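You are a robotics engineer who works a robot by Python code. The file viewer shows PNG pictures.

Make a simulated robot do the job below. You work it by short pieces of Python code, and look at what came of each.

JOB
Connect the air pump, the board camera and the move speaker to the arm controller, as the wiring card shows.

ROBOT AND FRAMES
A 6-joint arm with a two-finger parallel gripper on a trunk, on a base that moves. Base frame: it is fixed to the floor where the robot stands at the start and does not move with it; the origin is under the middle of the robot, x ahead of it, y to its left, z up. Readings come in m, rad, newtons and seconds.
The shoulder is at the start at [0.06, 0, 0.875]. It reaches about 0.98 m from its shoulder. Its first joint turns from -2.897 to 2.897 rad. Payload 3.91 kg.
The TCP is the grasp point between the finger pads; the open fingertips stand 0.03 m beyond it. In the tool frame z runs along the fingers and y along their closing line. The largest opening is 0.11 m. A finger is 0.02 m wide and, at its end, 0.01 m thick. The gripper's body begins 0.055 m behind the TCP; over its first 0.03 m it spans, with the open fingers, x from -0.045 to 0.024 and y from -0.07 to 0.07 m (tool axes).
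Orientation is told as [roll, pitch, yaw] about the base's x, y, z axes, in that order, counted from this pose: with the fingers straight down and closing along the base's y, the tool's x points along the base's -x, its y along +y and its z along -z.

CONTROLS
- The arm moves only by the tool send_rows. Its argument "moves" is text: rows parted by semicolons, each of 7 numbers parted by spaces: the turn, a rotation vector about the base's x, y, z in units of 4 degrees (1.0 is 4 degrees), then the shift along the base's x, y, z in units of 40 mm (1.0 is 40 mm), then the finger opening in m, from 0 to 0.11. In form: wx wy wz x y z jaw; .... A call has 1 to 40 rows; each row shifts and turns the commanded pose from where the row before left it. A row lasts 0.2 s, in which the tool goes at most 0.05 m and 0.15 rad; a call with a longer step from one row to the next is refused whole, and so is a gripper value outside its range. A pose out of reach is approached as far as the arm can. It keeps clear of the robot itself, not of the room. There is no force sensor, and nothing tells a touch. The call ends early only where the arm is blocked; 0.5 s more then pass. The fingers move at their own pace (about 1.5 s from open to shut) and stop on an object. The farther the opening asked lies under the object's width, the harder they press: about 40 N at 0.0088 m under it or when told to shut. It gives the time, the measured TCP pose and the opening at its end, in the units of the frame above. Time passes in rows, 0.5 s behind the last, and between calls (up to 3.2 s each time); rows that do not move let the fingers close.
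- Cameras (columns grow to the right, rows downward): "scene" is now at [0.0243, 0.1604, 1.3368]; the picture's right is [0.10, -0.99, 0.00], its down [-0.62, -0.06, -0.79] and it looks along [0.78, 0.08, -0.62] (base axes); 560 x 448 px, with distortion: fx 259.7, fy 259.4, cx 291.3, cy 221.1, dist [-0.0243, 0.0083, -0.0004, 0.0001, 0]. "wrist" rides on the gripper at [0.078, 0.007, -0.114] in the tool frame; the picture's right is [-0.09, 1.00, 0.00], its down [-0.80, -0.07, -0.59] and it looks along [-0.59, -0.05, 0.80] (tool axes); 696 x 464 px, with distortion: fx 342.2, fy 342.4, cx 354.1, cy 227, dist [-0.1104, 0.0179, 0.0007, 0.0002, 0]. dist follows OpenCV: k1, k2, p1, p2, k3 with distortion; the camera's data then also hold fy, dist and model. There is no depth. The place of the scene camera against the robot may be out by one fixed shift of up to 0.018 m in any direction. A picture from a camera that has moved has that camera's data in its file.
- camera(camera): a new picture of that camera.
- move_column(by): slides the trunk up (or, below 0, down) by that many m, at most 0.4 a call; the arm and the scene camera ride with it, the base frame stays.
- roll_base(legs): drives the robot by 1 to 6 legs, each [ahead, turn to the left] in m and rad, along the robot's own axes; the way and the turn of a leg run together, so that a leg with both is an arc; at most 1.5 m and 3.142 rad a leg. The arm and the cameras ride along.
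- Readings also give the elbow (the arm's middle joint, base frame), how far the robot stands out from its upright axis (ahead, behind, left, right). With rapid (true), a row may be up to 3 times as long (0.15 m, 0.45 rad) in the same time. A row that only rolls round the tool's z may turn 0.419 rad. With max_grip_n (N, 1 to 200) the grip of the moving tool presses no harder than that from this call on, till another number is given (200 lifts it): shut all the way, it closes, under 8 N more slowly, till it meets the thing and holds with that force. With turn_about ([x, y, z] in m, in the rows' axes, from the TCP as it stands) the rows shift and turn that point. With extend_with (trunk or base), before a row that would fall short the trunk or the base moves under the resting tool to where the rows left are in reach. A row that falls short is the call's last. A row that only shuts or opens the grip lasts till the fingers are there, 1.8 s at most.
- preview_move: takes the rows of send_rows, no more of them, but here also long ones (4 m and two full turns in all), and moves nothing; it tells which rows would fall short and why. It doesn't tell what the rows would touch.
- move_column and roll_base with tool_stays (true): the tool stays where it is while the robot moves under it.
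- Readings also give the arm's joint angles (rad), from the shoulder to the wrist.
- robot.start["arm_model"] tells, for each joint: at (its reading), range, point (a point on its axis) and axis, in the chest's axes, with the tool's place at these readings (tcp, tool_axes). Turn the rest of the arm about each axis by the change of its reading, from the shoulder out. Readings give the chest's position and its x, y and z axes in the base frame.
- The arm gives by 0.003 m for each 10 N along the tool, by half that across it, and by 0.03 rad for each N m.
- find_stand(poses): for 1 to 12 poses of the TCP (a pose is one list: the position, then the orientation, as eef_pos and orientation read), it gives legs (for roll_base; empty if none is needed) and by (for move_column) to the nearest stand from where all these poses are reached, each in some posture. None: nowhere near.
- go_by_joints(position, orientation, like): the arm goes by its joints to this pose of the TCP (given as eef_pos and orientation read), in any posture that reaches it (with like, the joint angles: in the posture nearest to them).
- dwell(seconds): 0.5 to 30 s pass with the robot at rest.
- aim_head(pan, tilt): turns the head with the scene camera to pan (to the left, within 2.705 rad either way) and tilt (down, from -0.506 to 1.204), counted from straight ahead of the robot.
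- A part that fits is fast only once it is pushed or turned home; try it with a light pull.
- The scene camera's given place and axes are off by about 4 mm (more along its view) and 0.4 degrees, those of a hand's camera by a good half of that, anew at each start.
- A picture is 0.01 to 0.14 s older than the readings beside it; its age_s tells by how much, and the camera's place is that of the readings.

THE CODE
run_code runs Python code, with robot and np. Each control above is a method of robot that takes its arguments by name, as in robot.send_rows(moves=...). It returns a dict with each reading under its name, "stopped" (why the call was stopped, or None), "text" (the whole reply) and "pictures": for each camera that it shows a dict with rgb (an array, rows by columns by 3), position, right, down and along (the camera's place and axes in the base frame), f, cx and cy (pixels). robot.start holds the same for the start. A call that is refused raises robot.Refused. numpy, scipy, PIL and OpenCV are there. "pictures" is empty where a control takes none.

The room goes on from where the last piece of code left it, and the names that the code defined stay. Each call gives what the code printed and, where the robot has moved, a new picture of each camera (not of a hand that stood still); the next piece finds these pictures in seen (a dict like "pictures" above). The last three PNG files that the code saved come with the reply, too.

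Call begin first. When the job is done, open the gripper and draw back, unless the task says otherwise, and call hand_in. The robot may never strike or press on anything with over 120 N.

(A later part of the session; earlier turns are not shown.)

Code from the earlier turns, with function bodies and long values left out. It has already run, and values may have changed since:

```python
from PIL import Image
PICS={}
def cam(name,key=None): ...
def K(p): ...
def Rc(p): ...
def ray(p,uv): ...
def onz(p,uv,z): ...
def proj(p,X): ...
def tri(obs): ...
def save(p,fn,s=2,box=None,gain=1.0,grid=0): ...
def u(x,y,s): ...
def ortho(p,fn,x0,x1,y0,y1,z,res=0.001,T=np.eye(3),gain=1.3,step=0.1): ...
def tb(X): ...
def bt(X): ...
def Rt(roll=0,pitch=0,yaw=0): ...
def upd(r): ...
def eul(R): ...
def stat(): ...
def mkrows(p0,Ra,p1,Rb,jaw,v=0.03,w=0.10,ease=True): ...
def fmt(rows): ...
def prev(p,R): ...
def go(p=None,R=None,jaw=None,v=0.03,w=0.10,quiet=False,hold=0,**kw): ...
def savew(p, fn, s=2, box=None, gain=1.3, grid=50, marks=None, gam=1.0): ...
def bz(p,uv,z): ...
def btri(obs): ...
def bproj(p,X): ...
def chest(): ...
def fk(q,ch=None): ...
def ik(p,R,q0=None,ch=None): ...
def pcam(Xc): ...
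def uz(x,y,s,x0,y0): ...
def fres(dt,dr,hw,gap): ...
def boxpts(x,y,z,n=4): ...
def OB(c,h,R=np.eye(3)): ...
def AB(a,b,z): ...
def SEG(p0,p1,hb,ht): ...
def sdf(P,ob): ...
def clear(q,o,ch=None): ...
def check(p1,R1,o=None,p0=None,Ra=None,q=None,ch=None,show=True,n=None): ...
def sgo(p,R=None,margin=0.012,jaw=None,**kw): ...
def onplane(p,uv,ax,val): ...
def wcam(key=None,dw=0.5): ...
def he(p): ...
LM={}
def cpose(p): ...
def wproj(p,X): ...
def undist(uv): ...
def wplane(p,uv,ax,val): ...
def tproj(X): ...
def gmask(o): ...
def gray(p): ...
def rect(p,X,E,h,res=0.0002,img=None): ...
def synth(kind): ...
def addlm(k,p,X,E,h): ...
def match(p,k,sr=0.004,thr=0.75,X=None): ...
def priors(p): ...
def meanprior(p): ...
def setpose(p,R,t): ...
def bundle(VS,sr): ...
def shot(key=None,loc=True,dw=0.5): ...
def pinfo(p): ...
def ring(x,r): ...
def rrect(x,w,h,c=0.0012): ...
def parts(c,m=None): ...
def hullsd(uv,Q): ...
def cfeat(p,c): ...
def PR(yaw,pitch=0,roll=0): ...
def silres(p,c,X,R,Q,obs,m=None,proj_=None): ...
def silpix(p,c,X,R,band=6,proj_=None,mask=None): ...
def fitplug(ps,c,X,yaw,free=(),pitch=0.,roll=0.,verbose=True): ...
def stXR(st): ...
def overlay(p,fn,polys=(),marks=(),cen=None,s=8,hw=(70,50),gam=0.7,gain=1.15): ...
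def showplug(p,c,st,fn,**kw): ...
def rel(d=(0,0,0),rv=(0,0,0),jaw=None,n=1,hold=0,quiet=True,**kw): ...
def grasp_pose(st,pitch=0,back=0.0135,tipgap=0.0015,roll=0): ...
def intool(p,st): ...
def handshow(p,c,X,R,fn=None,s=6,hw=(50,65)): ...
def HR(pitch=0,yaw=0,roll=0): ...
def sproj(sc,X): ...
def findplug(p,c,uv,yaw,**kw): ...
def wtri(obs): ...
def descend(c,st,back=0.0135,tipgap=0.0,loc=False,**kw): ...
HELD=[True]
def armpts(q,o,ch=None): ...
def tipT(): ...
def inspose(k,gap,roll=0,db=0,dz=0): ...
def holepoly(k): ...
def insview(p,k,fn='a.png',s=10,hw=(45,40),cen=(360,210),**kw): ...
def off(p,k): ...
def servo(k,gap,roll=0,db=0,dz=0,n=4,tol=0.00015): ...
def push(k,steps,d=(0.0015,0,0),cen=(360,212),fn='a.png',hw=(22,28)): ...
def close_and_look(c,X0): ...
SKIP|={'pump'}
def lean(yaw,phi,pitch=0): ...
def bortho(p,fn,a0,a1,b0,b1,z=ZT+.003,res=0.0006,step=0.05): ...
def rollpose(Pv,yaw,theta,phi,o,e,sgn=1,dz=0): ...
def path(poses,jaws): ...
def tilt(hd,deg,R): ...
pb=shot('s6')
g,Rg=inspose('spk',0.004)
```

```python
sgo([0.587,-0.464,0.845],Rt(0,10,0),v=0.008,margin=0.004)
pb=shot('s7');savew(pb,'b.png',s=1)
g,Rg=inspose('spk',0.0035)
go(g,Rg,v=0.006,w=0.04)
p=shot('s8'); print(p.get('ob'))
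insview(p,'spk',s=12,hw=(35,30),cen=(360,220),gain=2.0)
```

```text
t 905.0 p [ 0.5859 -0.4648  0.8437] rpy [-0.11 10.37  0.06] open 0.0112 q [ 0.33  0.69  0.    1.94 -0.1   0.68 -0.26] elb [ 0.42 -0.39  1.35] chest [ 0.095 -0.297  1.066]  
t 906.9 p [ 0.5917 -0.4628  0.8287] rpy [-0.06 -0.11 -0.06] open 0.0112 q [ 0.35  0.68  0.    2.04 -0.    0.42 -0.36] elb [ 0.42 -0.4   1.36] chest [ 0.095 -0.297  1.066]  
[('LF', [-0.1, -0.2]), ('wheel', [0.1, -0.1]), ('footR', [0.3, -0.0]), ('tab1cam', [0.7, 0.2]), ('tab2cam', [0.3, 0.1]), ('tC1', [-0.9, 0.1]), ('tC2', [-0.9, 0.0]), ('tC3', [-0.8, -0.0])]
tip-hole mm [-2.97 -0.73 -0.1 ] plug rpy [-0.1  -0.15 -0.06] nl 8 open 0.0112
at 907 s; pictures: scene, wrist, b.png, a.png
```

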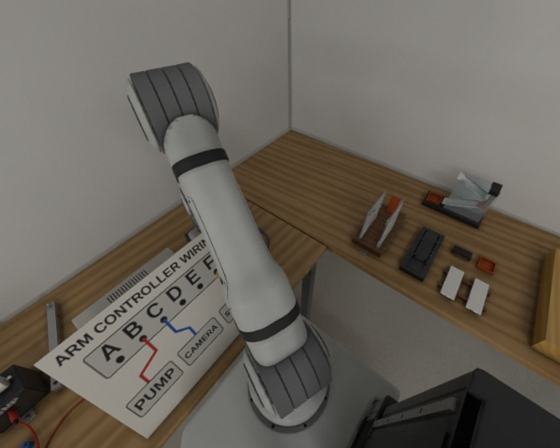

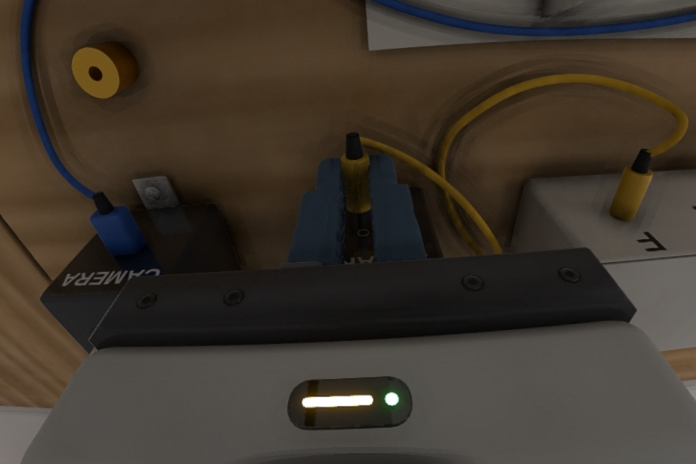

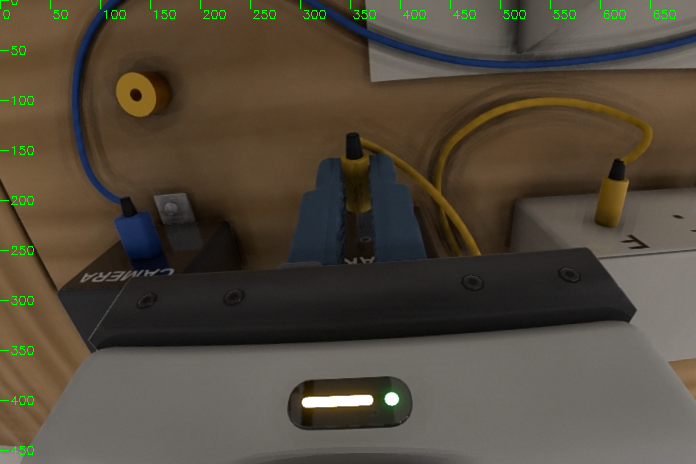

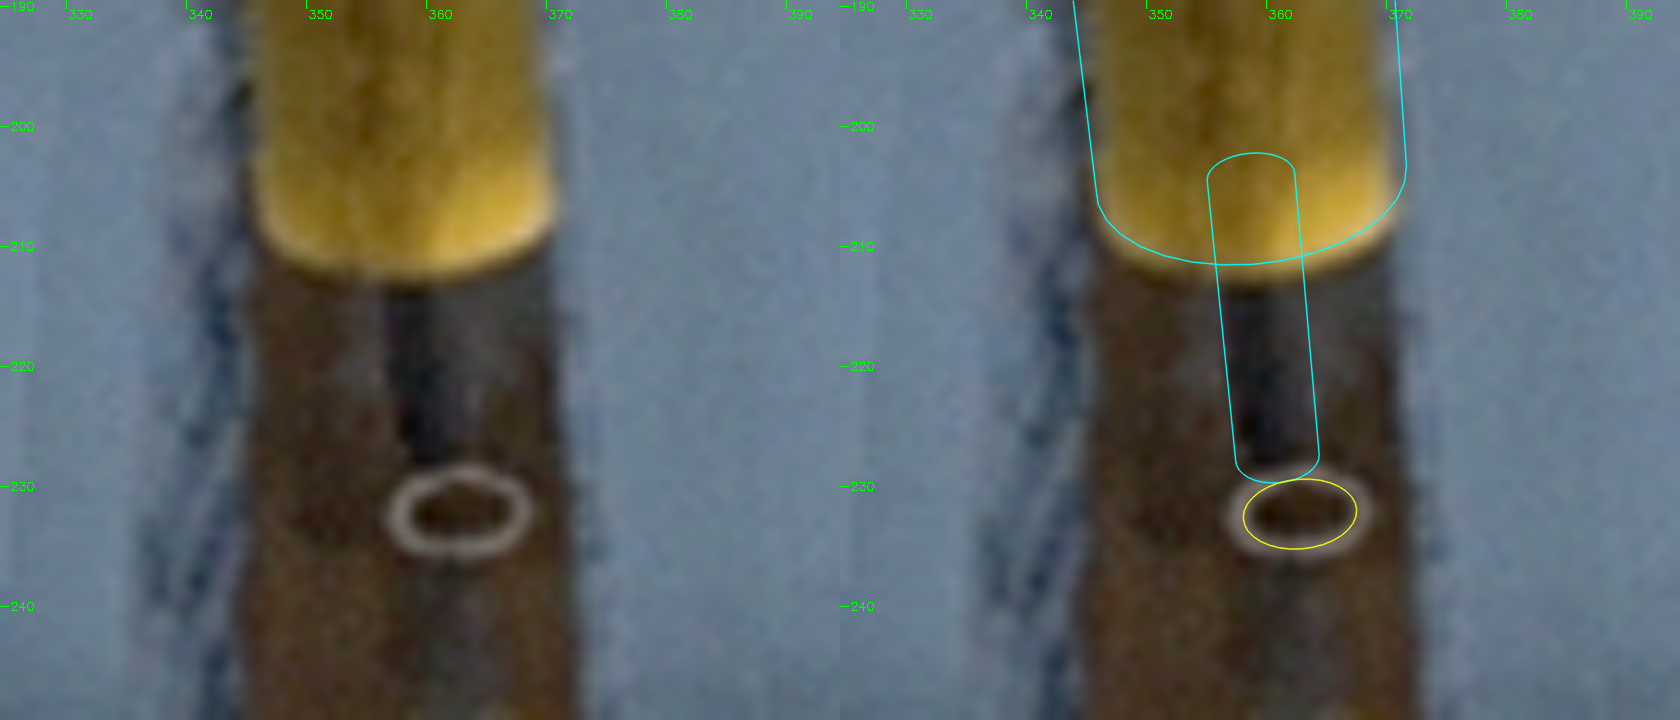

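```python
SKIP.add('spk')
p=servo('spk',0.0015,n=3,tol=0.0003)
insview(p,'spk',s=12,hw=(35,30),cen=(360,220),gain=2.0)
```

```text
servo [-0.9   0.77 -0.05] 8
  servo [-0.94 -0.58 -0.36] 8
  servo [-1.44  0.13  0.45] 8
tip-hole mm [-1.44  0.13  0.45] plug rpy [-0.1  -0.14 -0.08] nl 8 open 0.0112
at 911 s; pictures: scene, wrist, a.png
```

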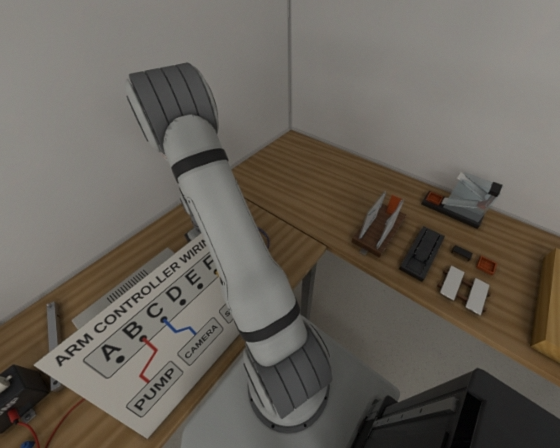

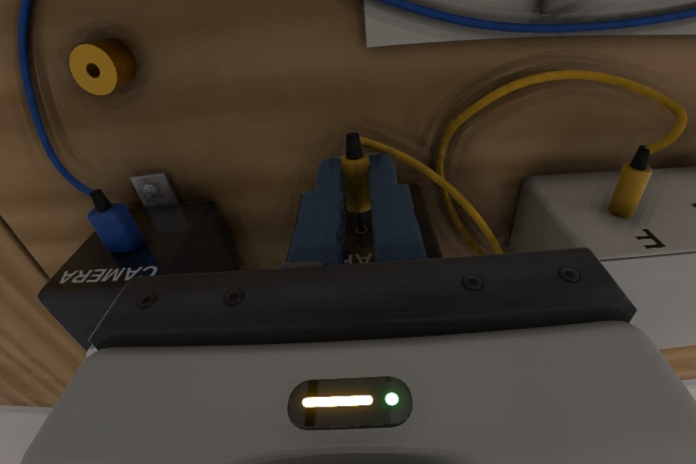

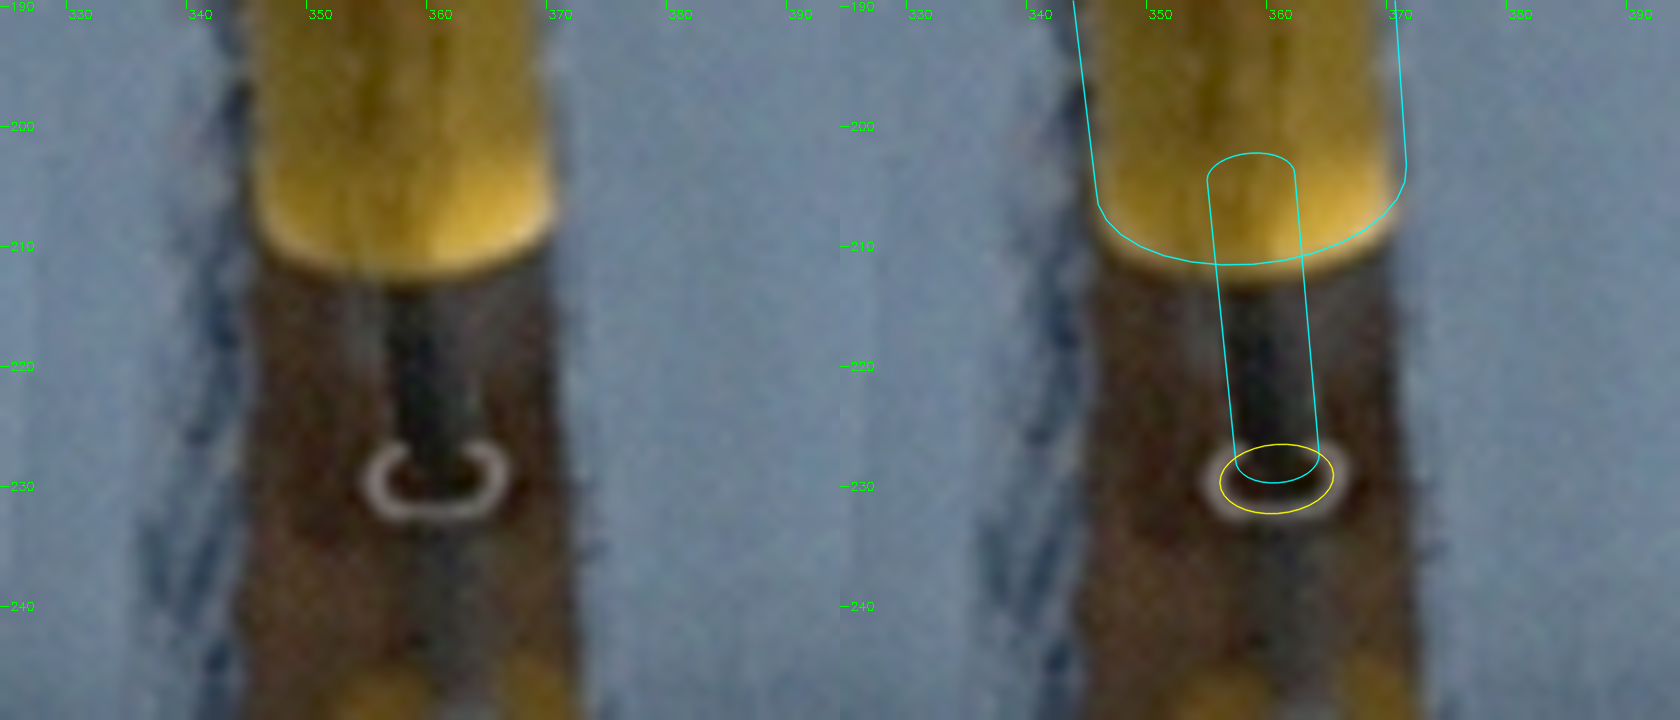

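```python
rel((0.0013,0,-0.0004),n=2);p=shot(None);insview(p,'spk',None)
p=push('spk',3,d=(0.0015,0,0),cen=(360,215))
```

```text
tip-hole mm [-0.54  0.71  0.17] plug rpy [-0.09 -0.13 -0.09] nl 8 open 0.0112
tip-hole mm [0.43 0.65 0.25] plug rpy [-0.09 -0.07 -0.05] nl 8 open 0.0112
tip-hole mm [1.69 0.02 0.66] plug rpy [-0.14 -0.06 -0.14] nl 8 open 0.0112
tip-hole mm [ 2.85 -0.09  0.77] plug rpy [-0.09  0.1  -0.09] nl 9 open 0.0112
at 916 s; pictures: scene, wrist, a.png
```

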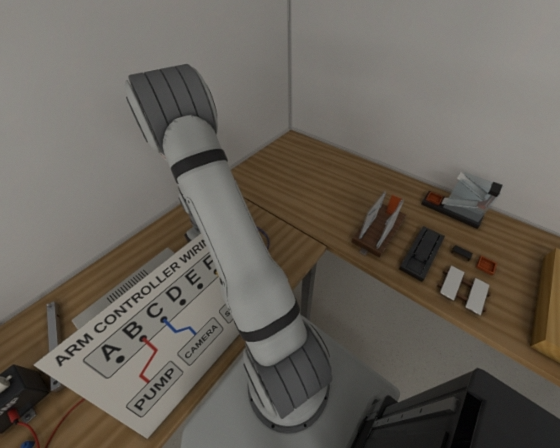

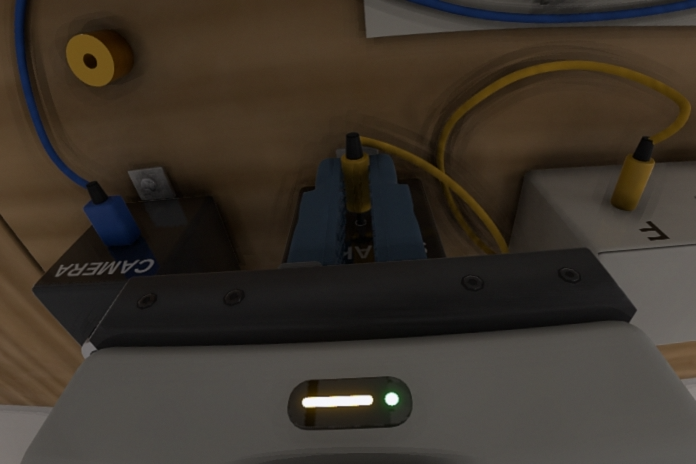

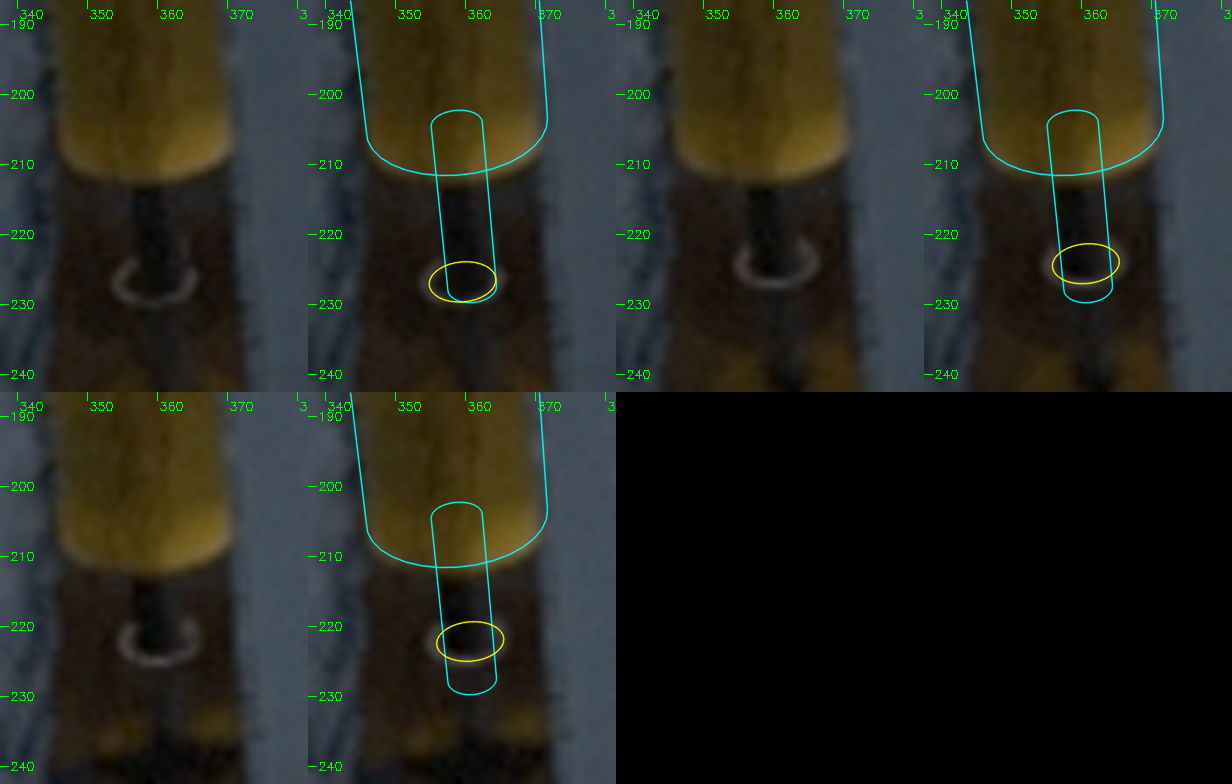

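```python
p=push('spk',6,d=(0.0023,0,0),cen=(360,212),hw=(22,24))
```

```text
tip-hole mm [ 4.13 -0.11  0.85] plug rpy [-0.08  0.04 -0.22] nl 9 open 0.0112
tip-hole mm [ 6.85 -0.05  0.72] plug rpy [-0.03  0.09 -0.12] nl 10 open 0.0112
tip-hole mm [7.87 0.01 0.66] plug rpy [-0.08  0.31 -0.24] nl 10 open 0.0112
tip-hole mm [ 8.83 -0.04  0.74] plug rpy [-0.01  0.45 -0.15] nl 10 open 0.0112
tip-hole mm [12.22 -0.2   0.74] plug rpy [-0.03  0.37 -0.17] nl 9 open 0.0112
tip-hole mm [13.24 -0.23  0.71] plug rpy [0.12 0.45 0.  ] nl 9 open 0.0112
at 923 s; pictures: scene, wrist, a.png
```

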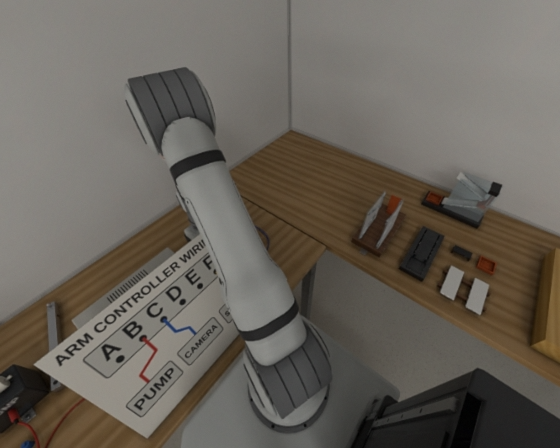

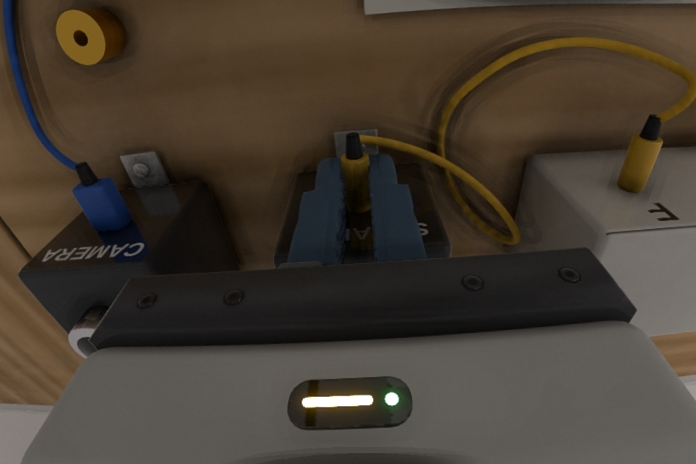

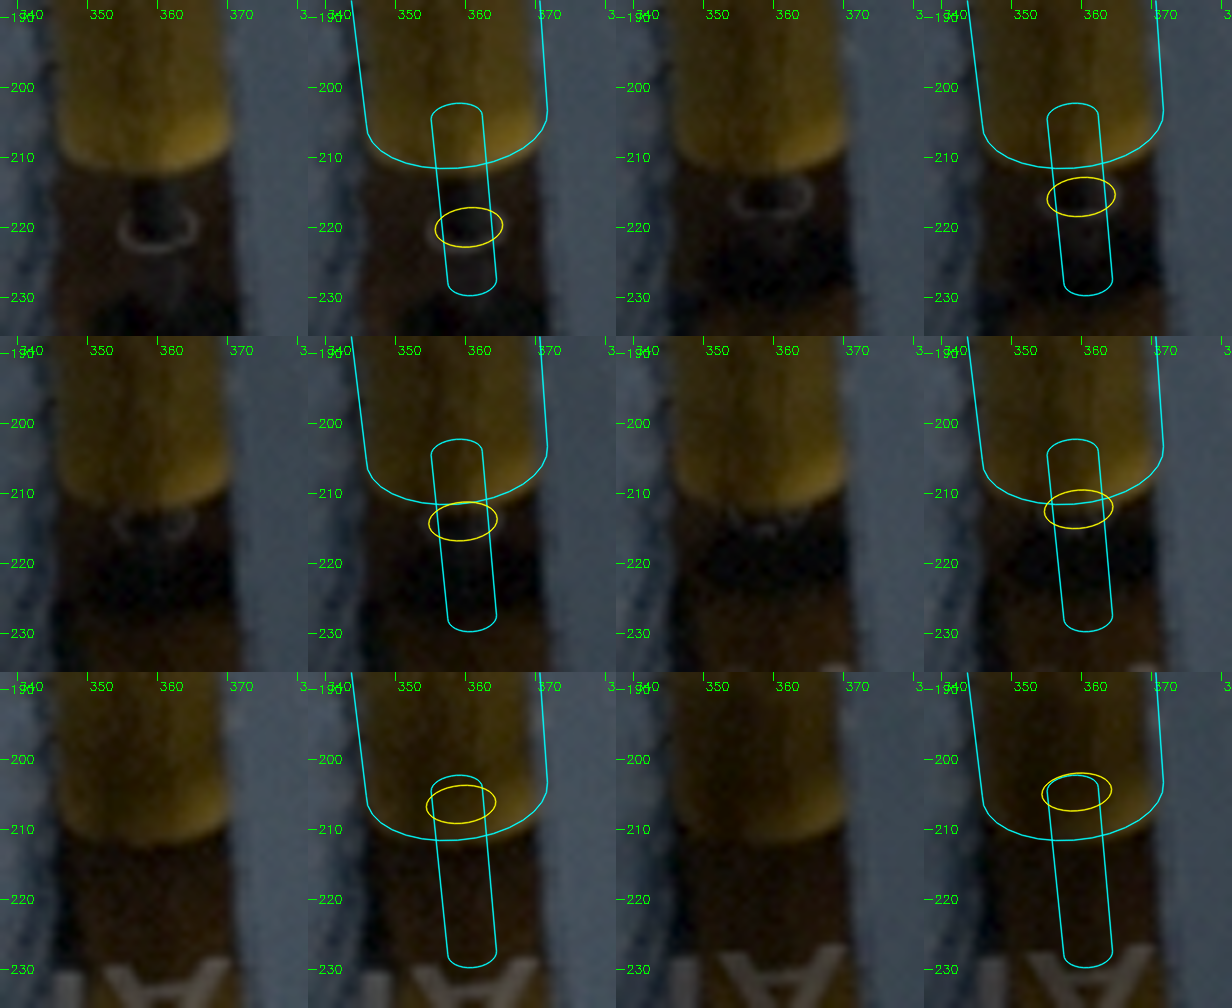

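```python
p=push('spk',2,d=(0.0014,0,0),cen=(360,216),hw=(22,24))
```

```text
tip-hole mm [13.24 -0.21  0.69] plug rpy [ 0.07  0.64 -0.1 ] nl 9 open 0.0112
tip-hole mm [13.32 -0.15  0.65] plug rpy [ 0.08  0.74 -0.14] nl 9 open 0.0112
at 925 s; pictures: scene, wrist, a.png
```

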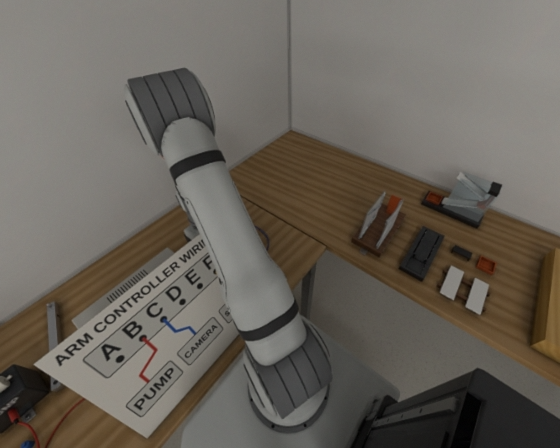

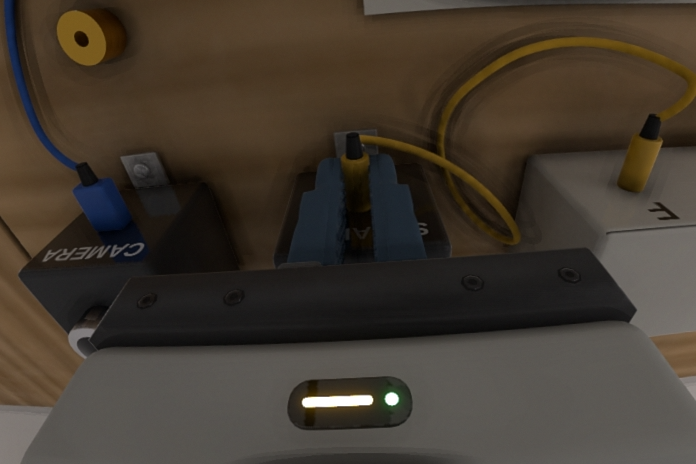

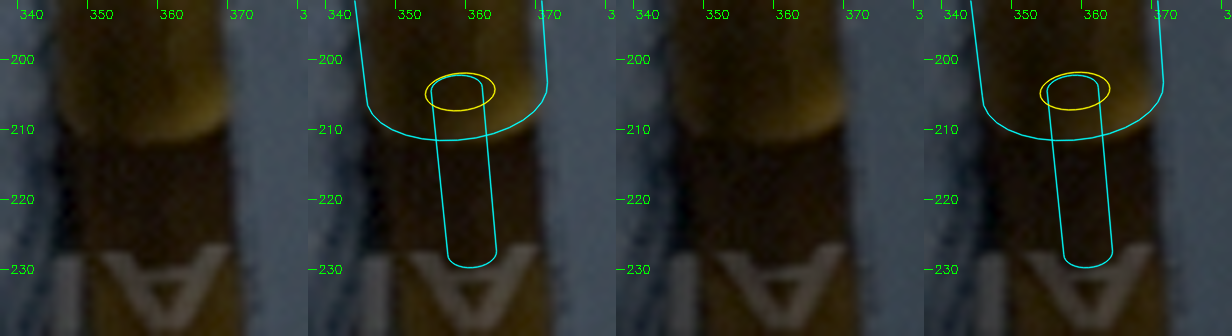

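```python
rel((-0.0068,0,0),n=3);p=shot(None);insview(p,'spk',None)
p=push('spk',2,d=(-0.0011,0,0),hw=(22,24),cen=(360,216))
```

```text
tip-hole mm [13.21 -0.28  0.76] plug rpy [ 0.09 -0.09  0.13] nl 9 open 0.0112
tip-hole mm [13.26 -0.23  0.77] plug rpy [-0.01 -0.26  0.02] nl 9 open 0.0112
tip-hole mm [13.21 -0.27  0.79] plug rpy [-0.03 -0.42  0.03] nl 9 open 0.0112
at 928 s; pictures: scene, wrist, a.png
```

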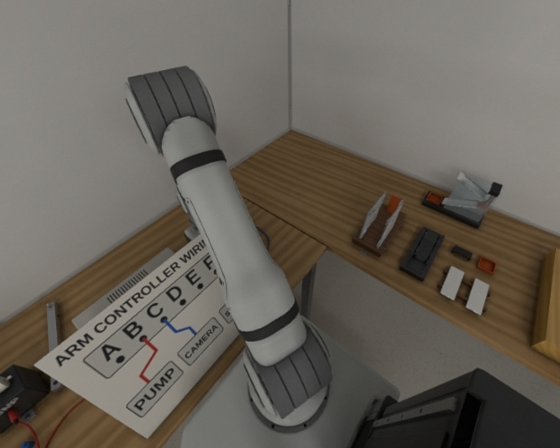

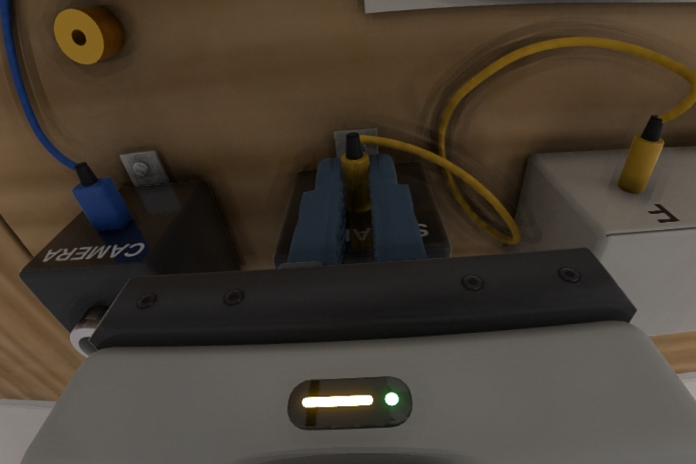

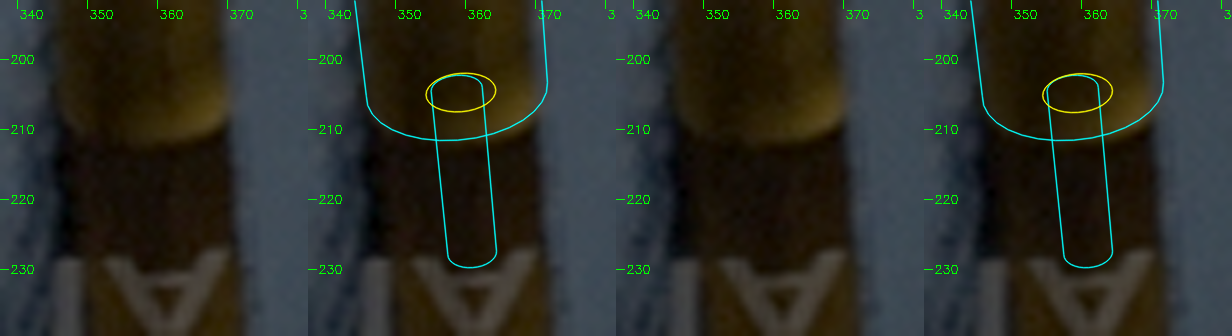

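```python
rel((0.0018,0,0),n=2)
rel(jaw=0.028,n=1,hold=3)
HELD[0]=False
p=shot('s9');savew(p,'b.png',s=4,box=(280,110,440,270),gain=1.6)
go([0.60,-0.463,0.868],Rt(0,12,0),v=0.012,w=0.06)
sgo([0.605,-0.463,0.92],Rt(0,26,0),margin=0.005)
def topview(k):
    b=LM[k][1]
    sgo([0.614,b,0.92],Rt(0,35,0),jaw=0.06,quiet=True,margin=0.008)
    p=shot('top'+k,loc=False)
    uv=wproj(p,LM[k]-[0.008,0,0])[0]
    return overlay(p,None,cen=uv,s=6,hw=(30,42),gain=1.5)
TV={}
for k in ('cam','spk','F'): TV[k]=topview(k)
Image.fromarray(np.hstack([TV[k] for k in('cam','spk','F')])).save('a.png')
```

```text
t 932.1 p [ 0.5987 -0.4633  0.8697] rpy [ 0.23 11.8  -0.11] open 0.0282 q [ 0.32  0.67  0.    1.88 -0.09  0.78 -0.26] elb [ 0.42 -0.39  1.36] chest [ 0.093 -0.297  1.067]  
t 933.3 p [ 0.6046 -0.4611  0.9173] rpy [ 0.   26.01  0.34] open 0.0282 q [ 0.28  0.7   0.    1.7  -0.14  1.18 -0.22] elb [ 0.43 -0.38  1.35] chest [ 0.093 -0.297  1.067]
at 940 s; pictures: scene, wrist, b.png, a.png
```

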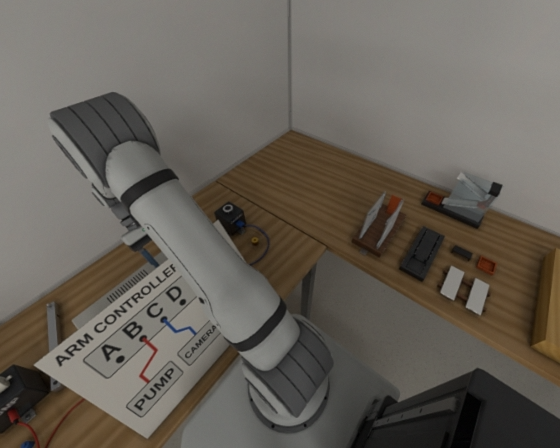

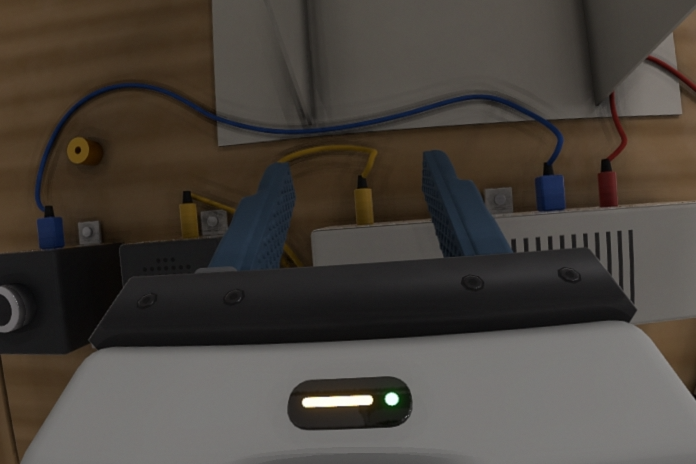

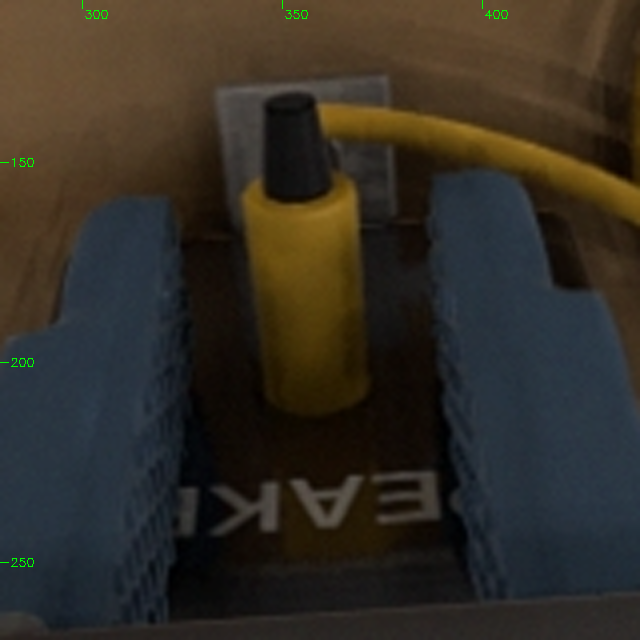

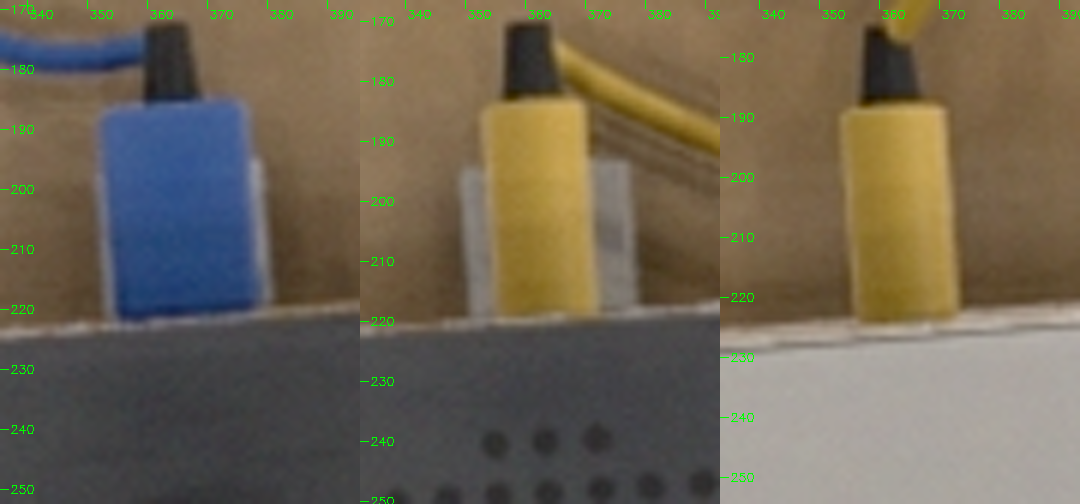

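```python
for k in ('C','B'): TV[k]=topview(k)
sgo([0.614,-0.05,0.96],Rt(0,35,0),quiet=True)
sgo([0.614,0.117,0.96],Rt(0,35,0),quiet=True)
p=shot('toppump',loc=False)
TV['pump']=overlay(p,None,cen=wproj(p,LM['pump']-[0.008,0,0])[0],s=6,hw=(30,42),gain=1.5)
Image.fromarray(np.hstack([TV[k] for k in('C','B','pump')])).save('a.png')
for k in('cap','bar','footL'):
    uv=match(p,k,0.004,0.7);print(k,None if uv is None else (wproj(p,LM[k])[0]-uv).round(1))
q=PICS.get('topspk')
for k in('wheel','footR'):
    uv=match(q,k,0.004,0.7);print(k,None if uv is None else (wproj(q,LM[k])[0]-uv).round(1))
```

```text
cap [-2.1 -2.3]
bar None
footL [-0.5  0.5]
wheel [0.7 1. ]
footR [0.8 1.2]
at 947 s; pictures: scene, wrist, a.png
```

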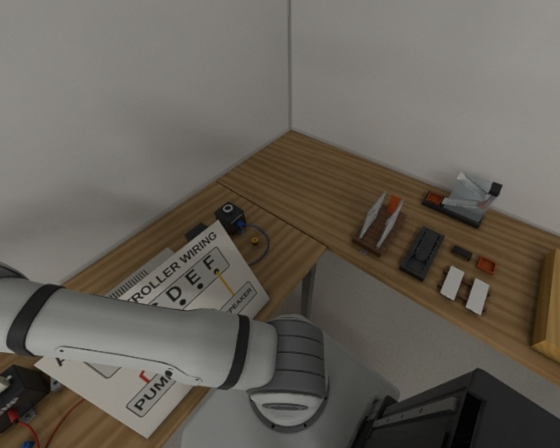

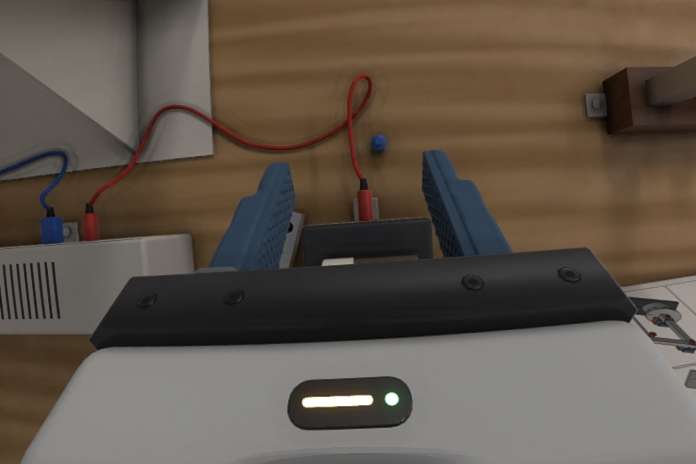

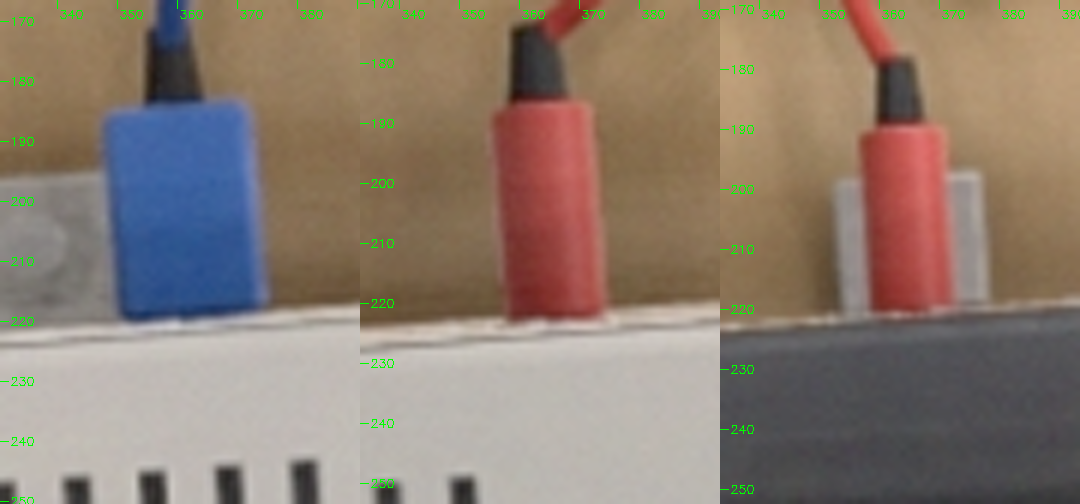

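```python
sgo([0.61,0.05,1.10],Rt(0,25,0),jaw=0.10)
sgo([0.56,-0.24,1.22],Rt(0,22,0))
upd(robot.dwell(seconds=2))
p=shot('final',loc=False);savew(p,'a.png',s=2,box=(0,0,696,290),gain=1.3)
stat()
```

```text
t 949.0 p [0.6097 0.0505 1.0993] rpy [-0.17 25.15  0.17] open 0.1 q [-0.59  0.68  0.    1.19  0.23  1.66  0.54] elb [ 0.39 -0.14  1.35] chest [ 0.093 -0.297  1.067]  
t 951.7 p [ 0.5606 -0.2413  1.221 ] rpy [ 0.29 21.77  0.23] open 0.1 q [-0.13  0.2   0.    1.58  0.04  1.74  0.11] elb [ 0.27 -0.29  1.45] chest [ 0.093 -0.297  1.067]  
t 954.2 p [ 0.5606 -0.241   1.2211] rpy [ 0.01 21.93  0.01] open 0.1 q [-0.13  0.2   0.    1.58  0.04  1.74  0.12] elb [ 0.27 -0.29  1.45] chest [ 0.093 -0.297  1.067]
at 954 s; pictures: scene, wrist, a.png
```

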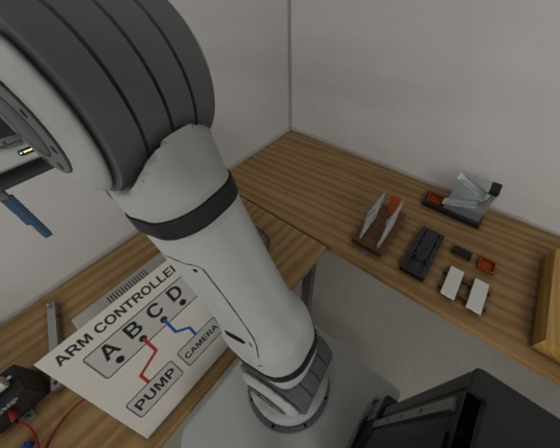

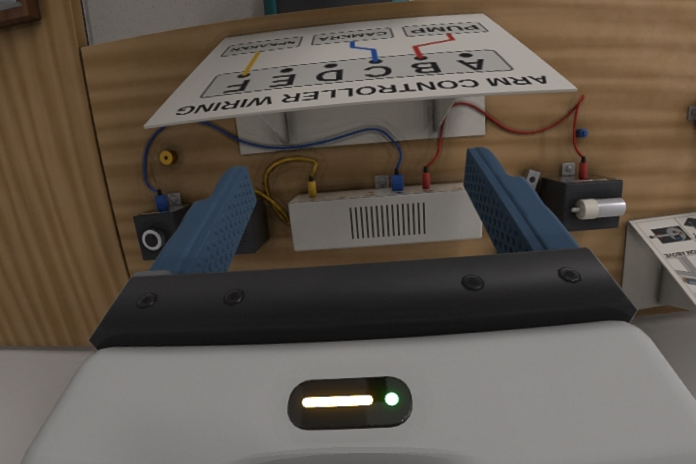

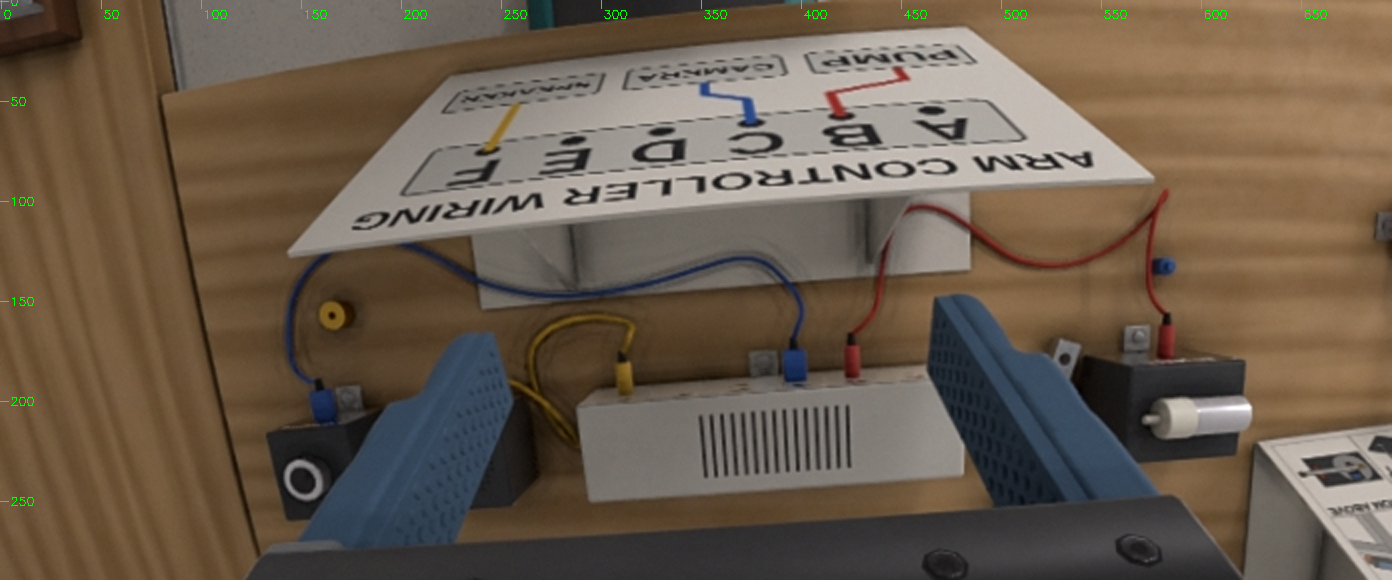

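Request:
hand_in()

```text
Handed in.
```

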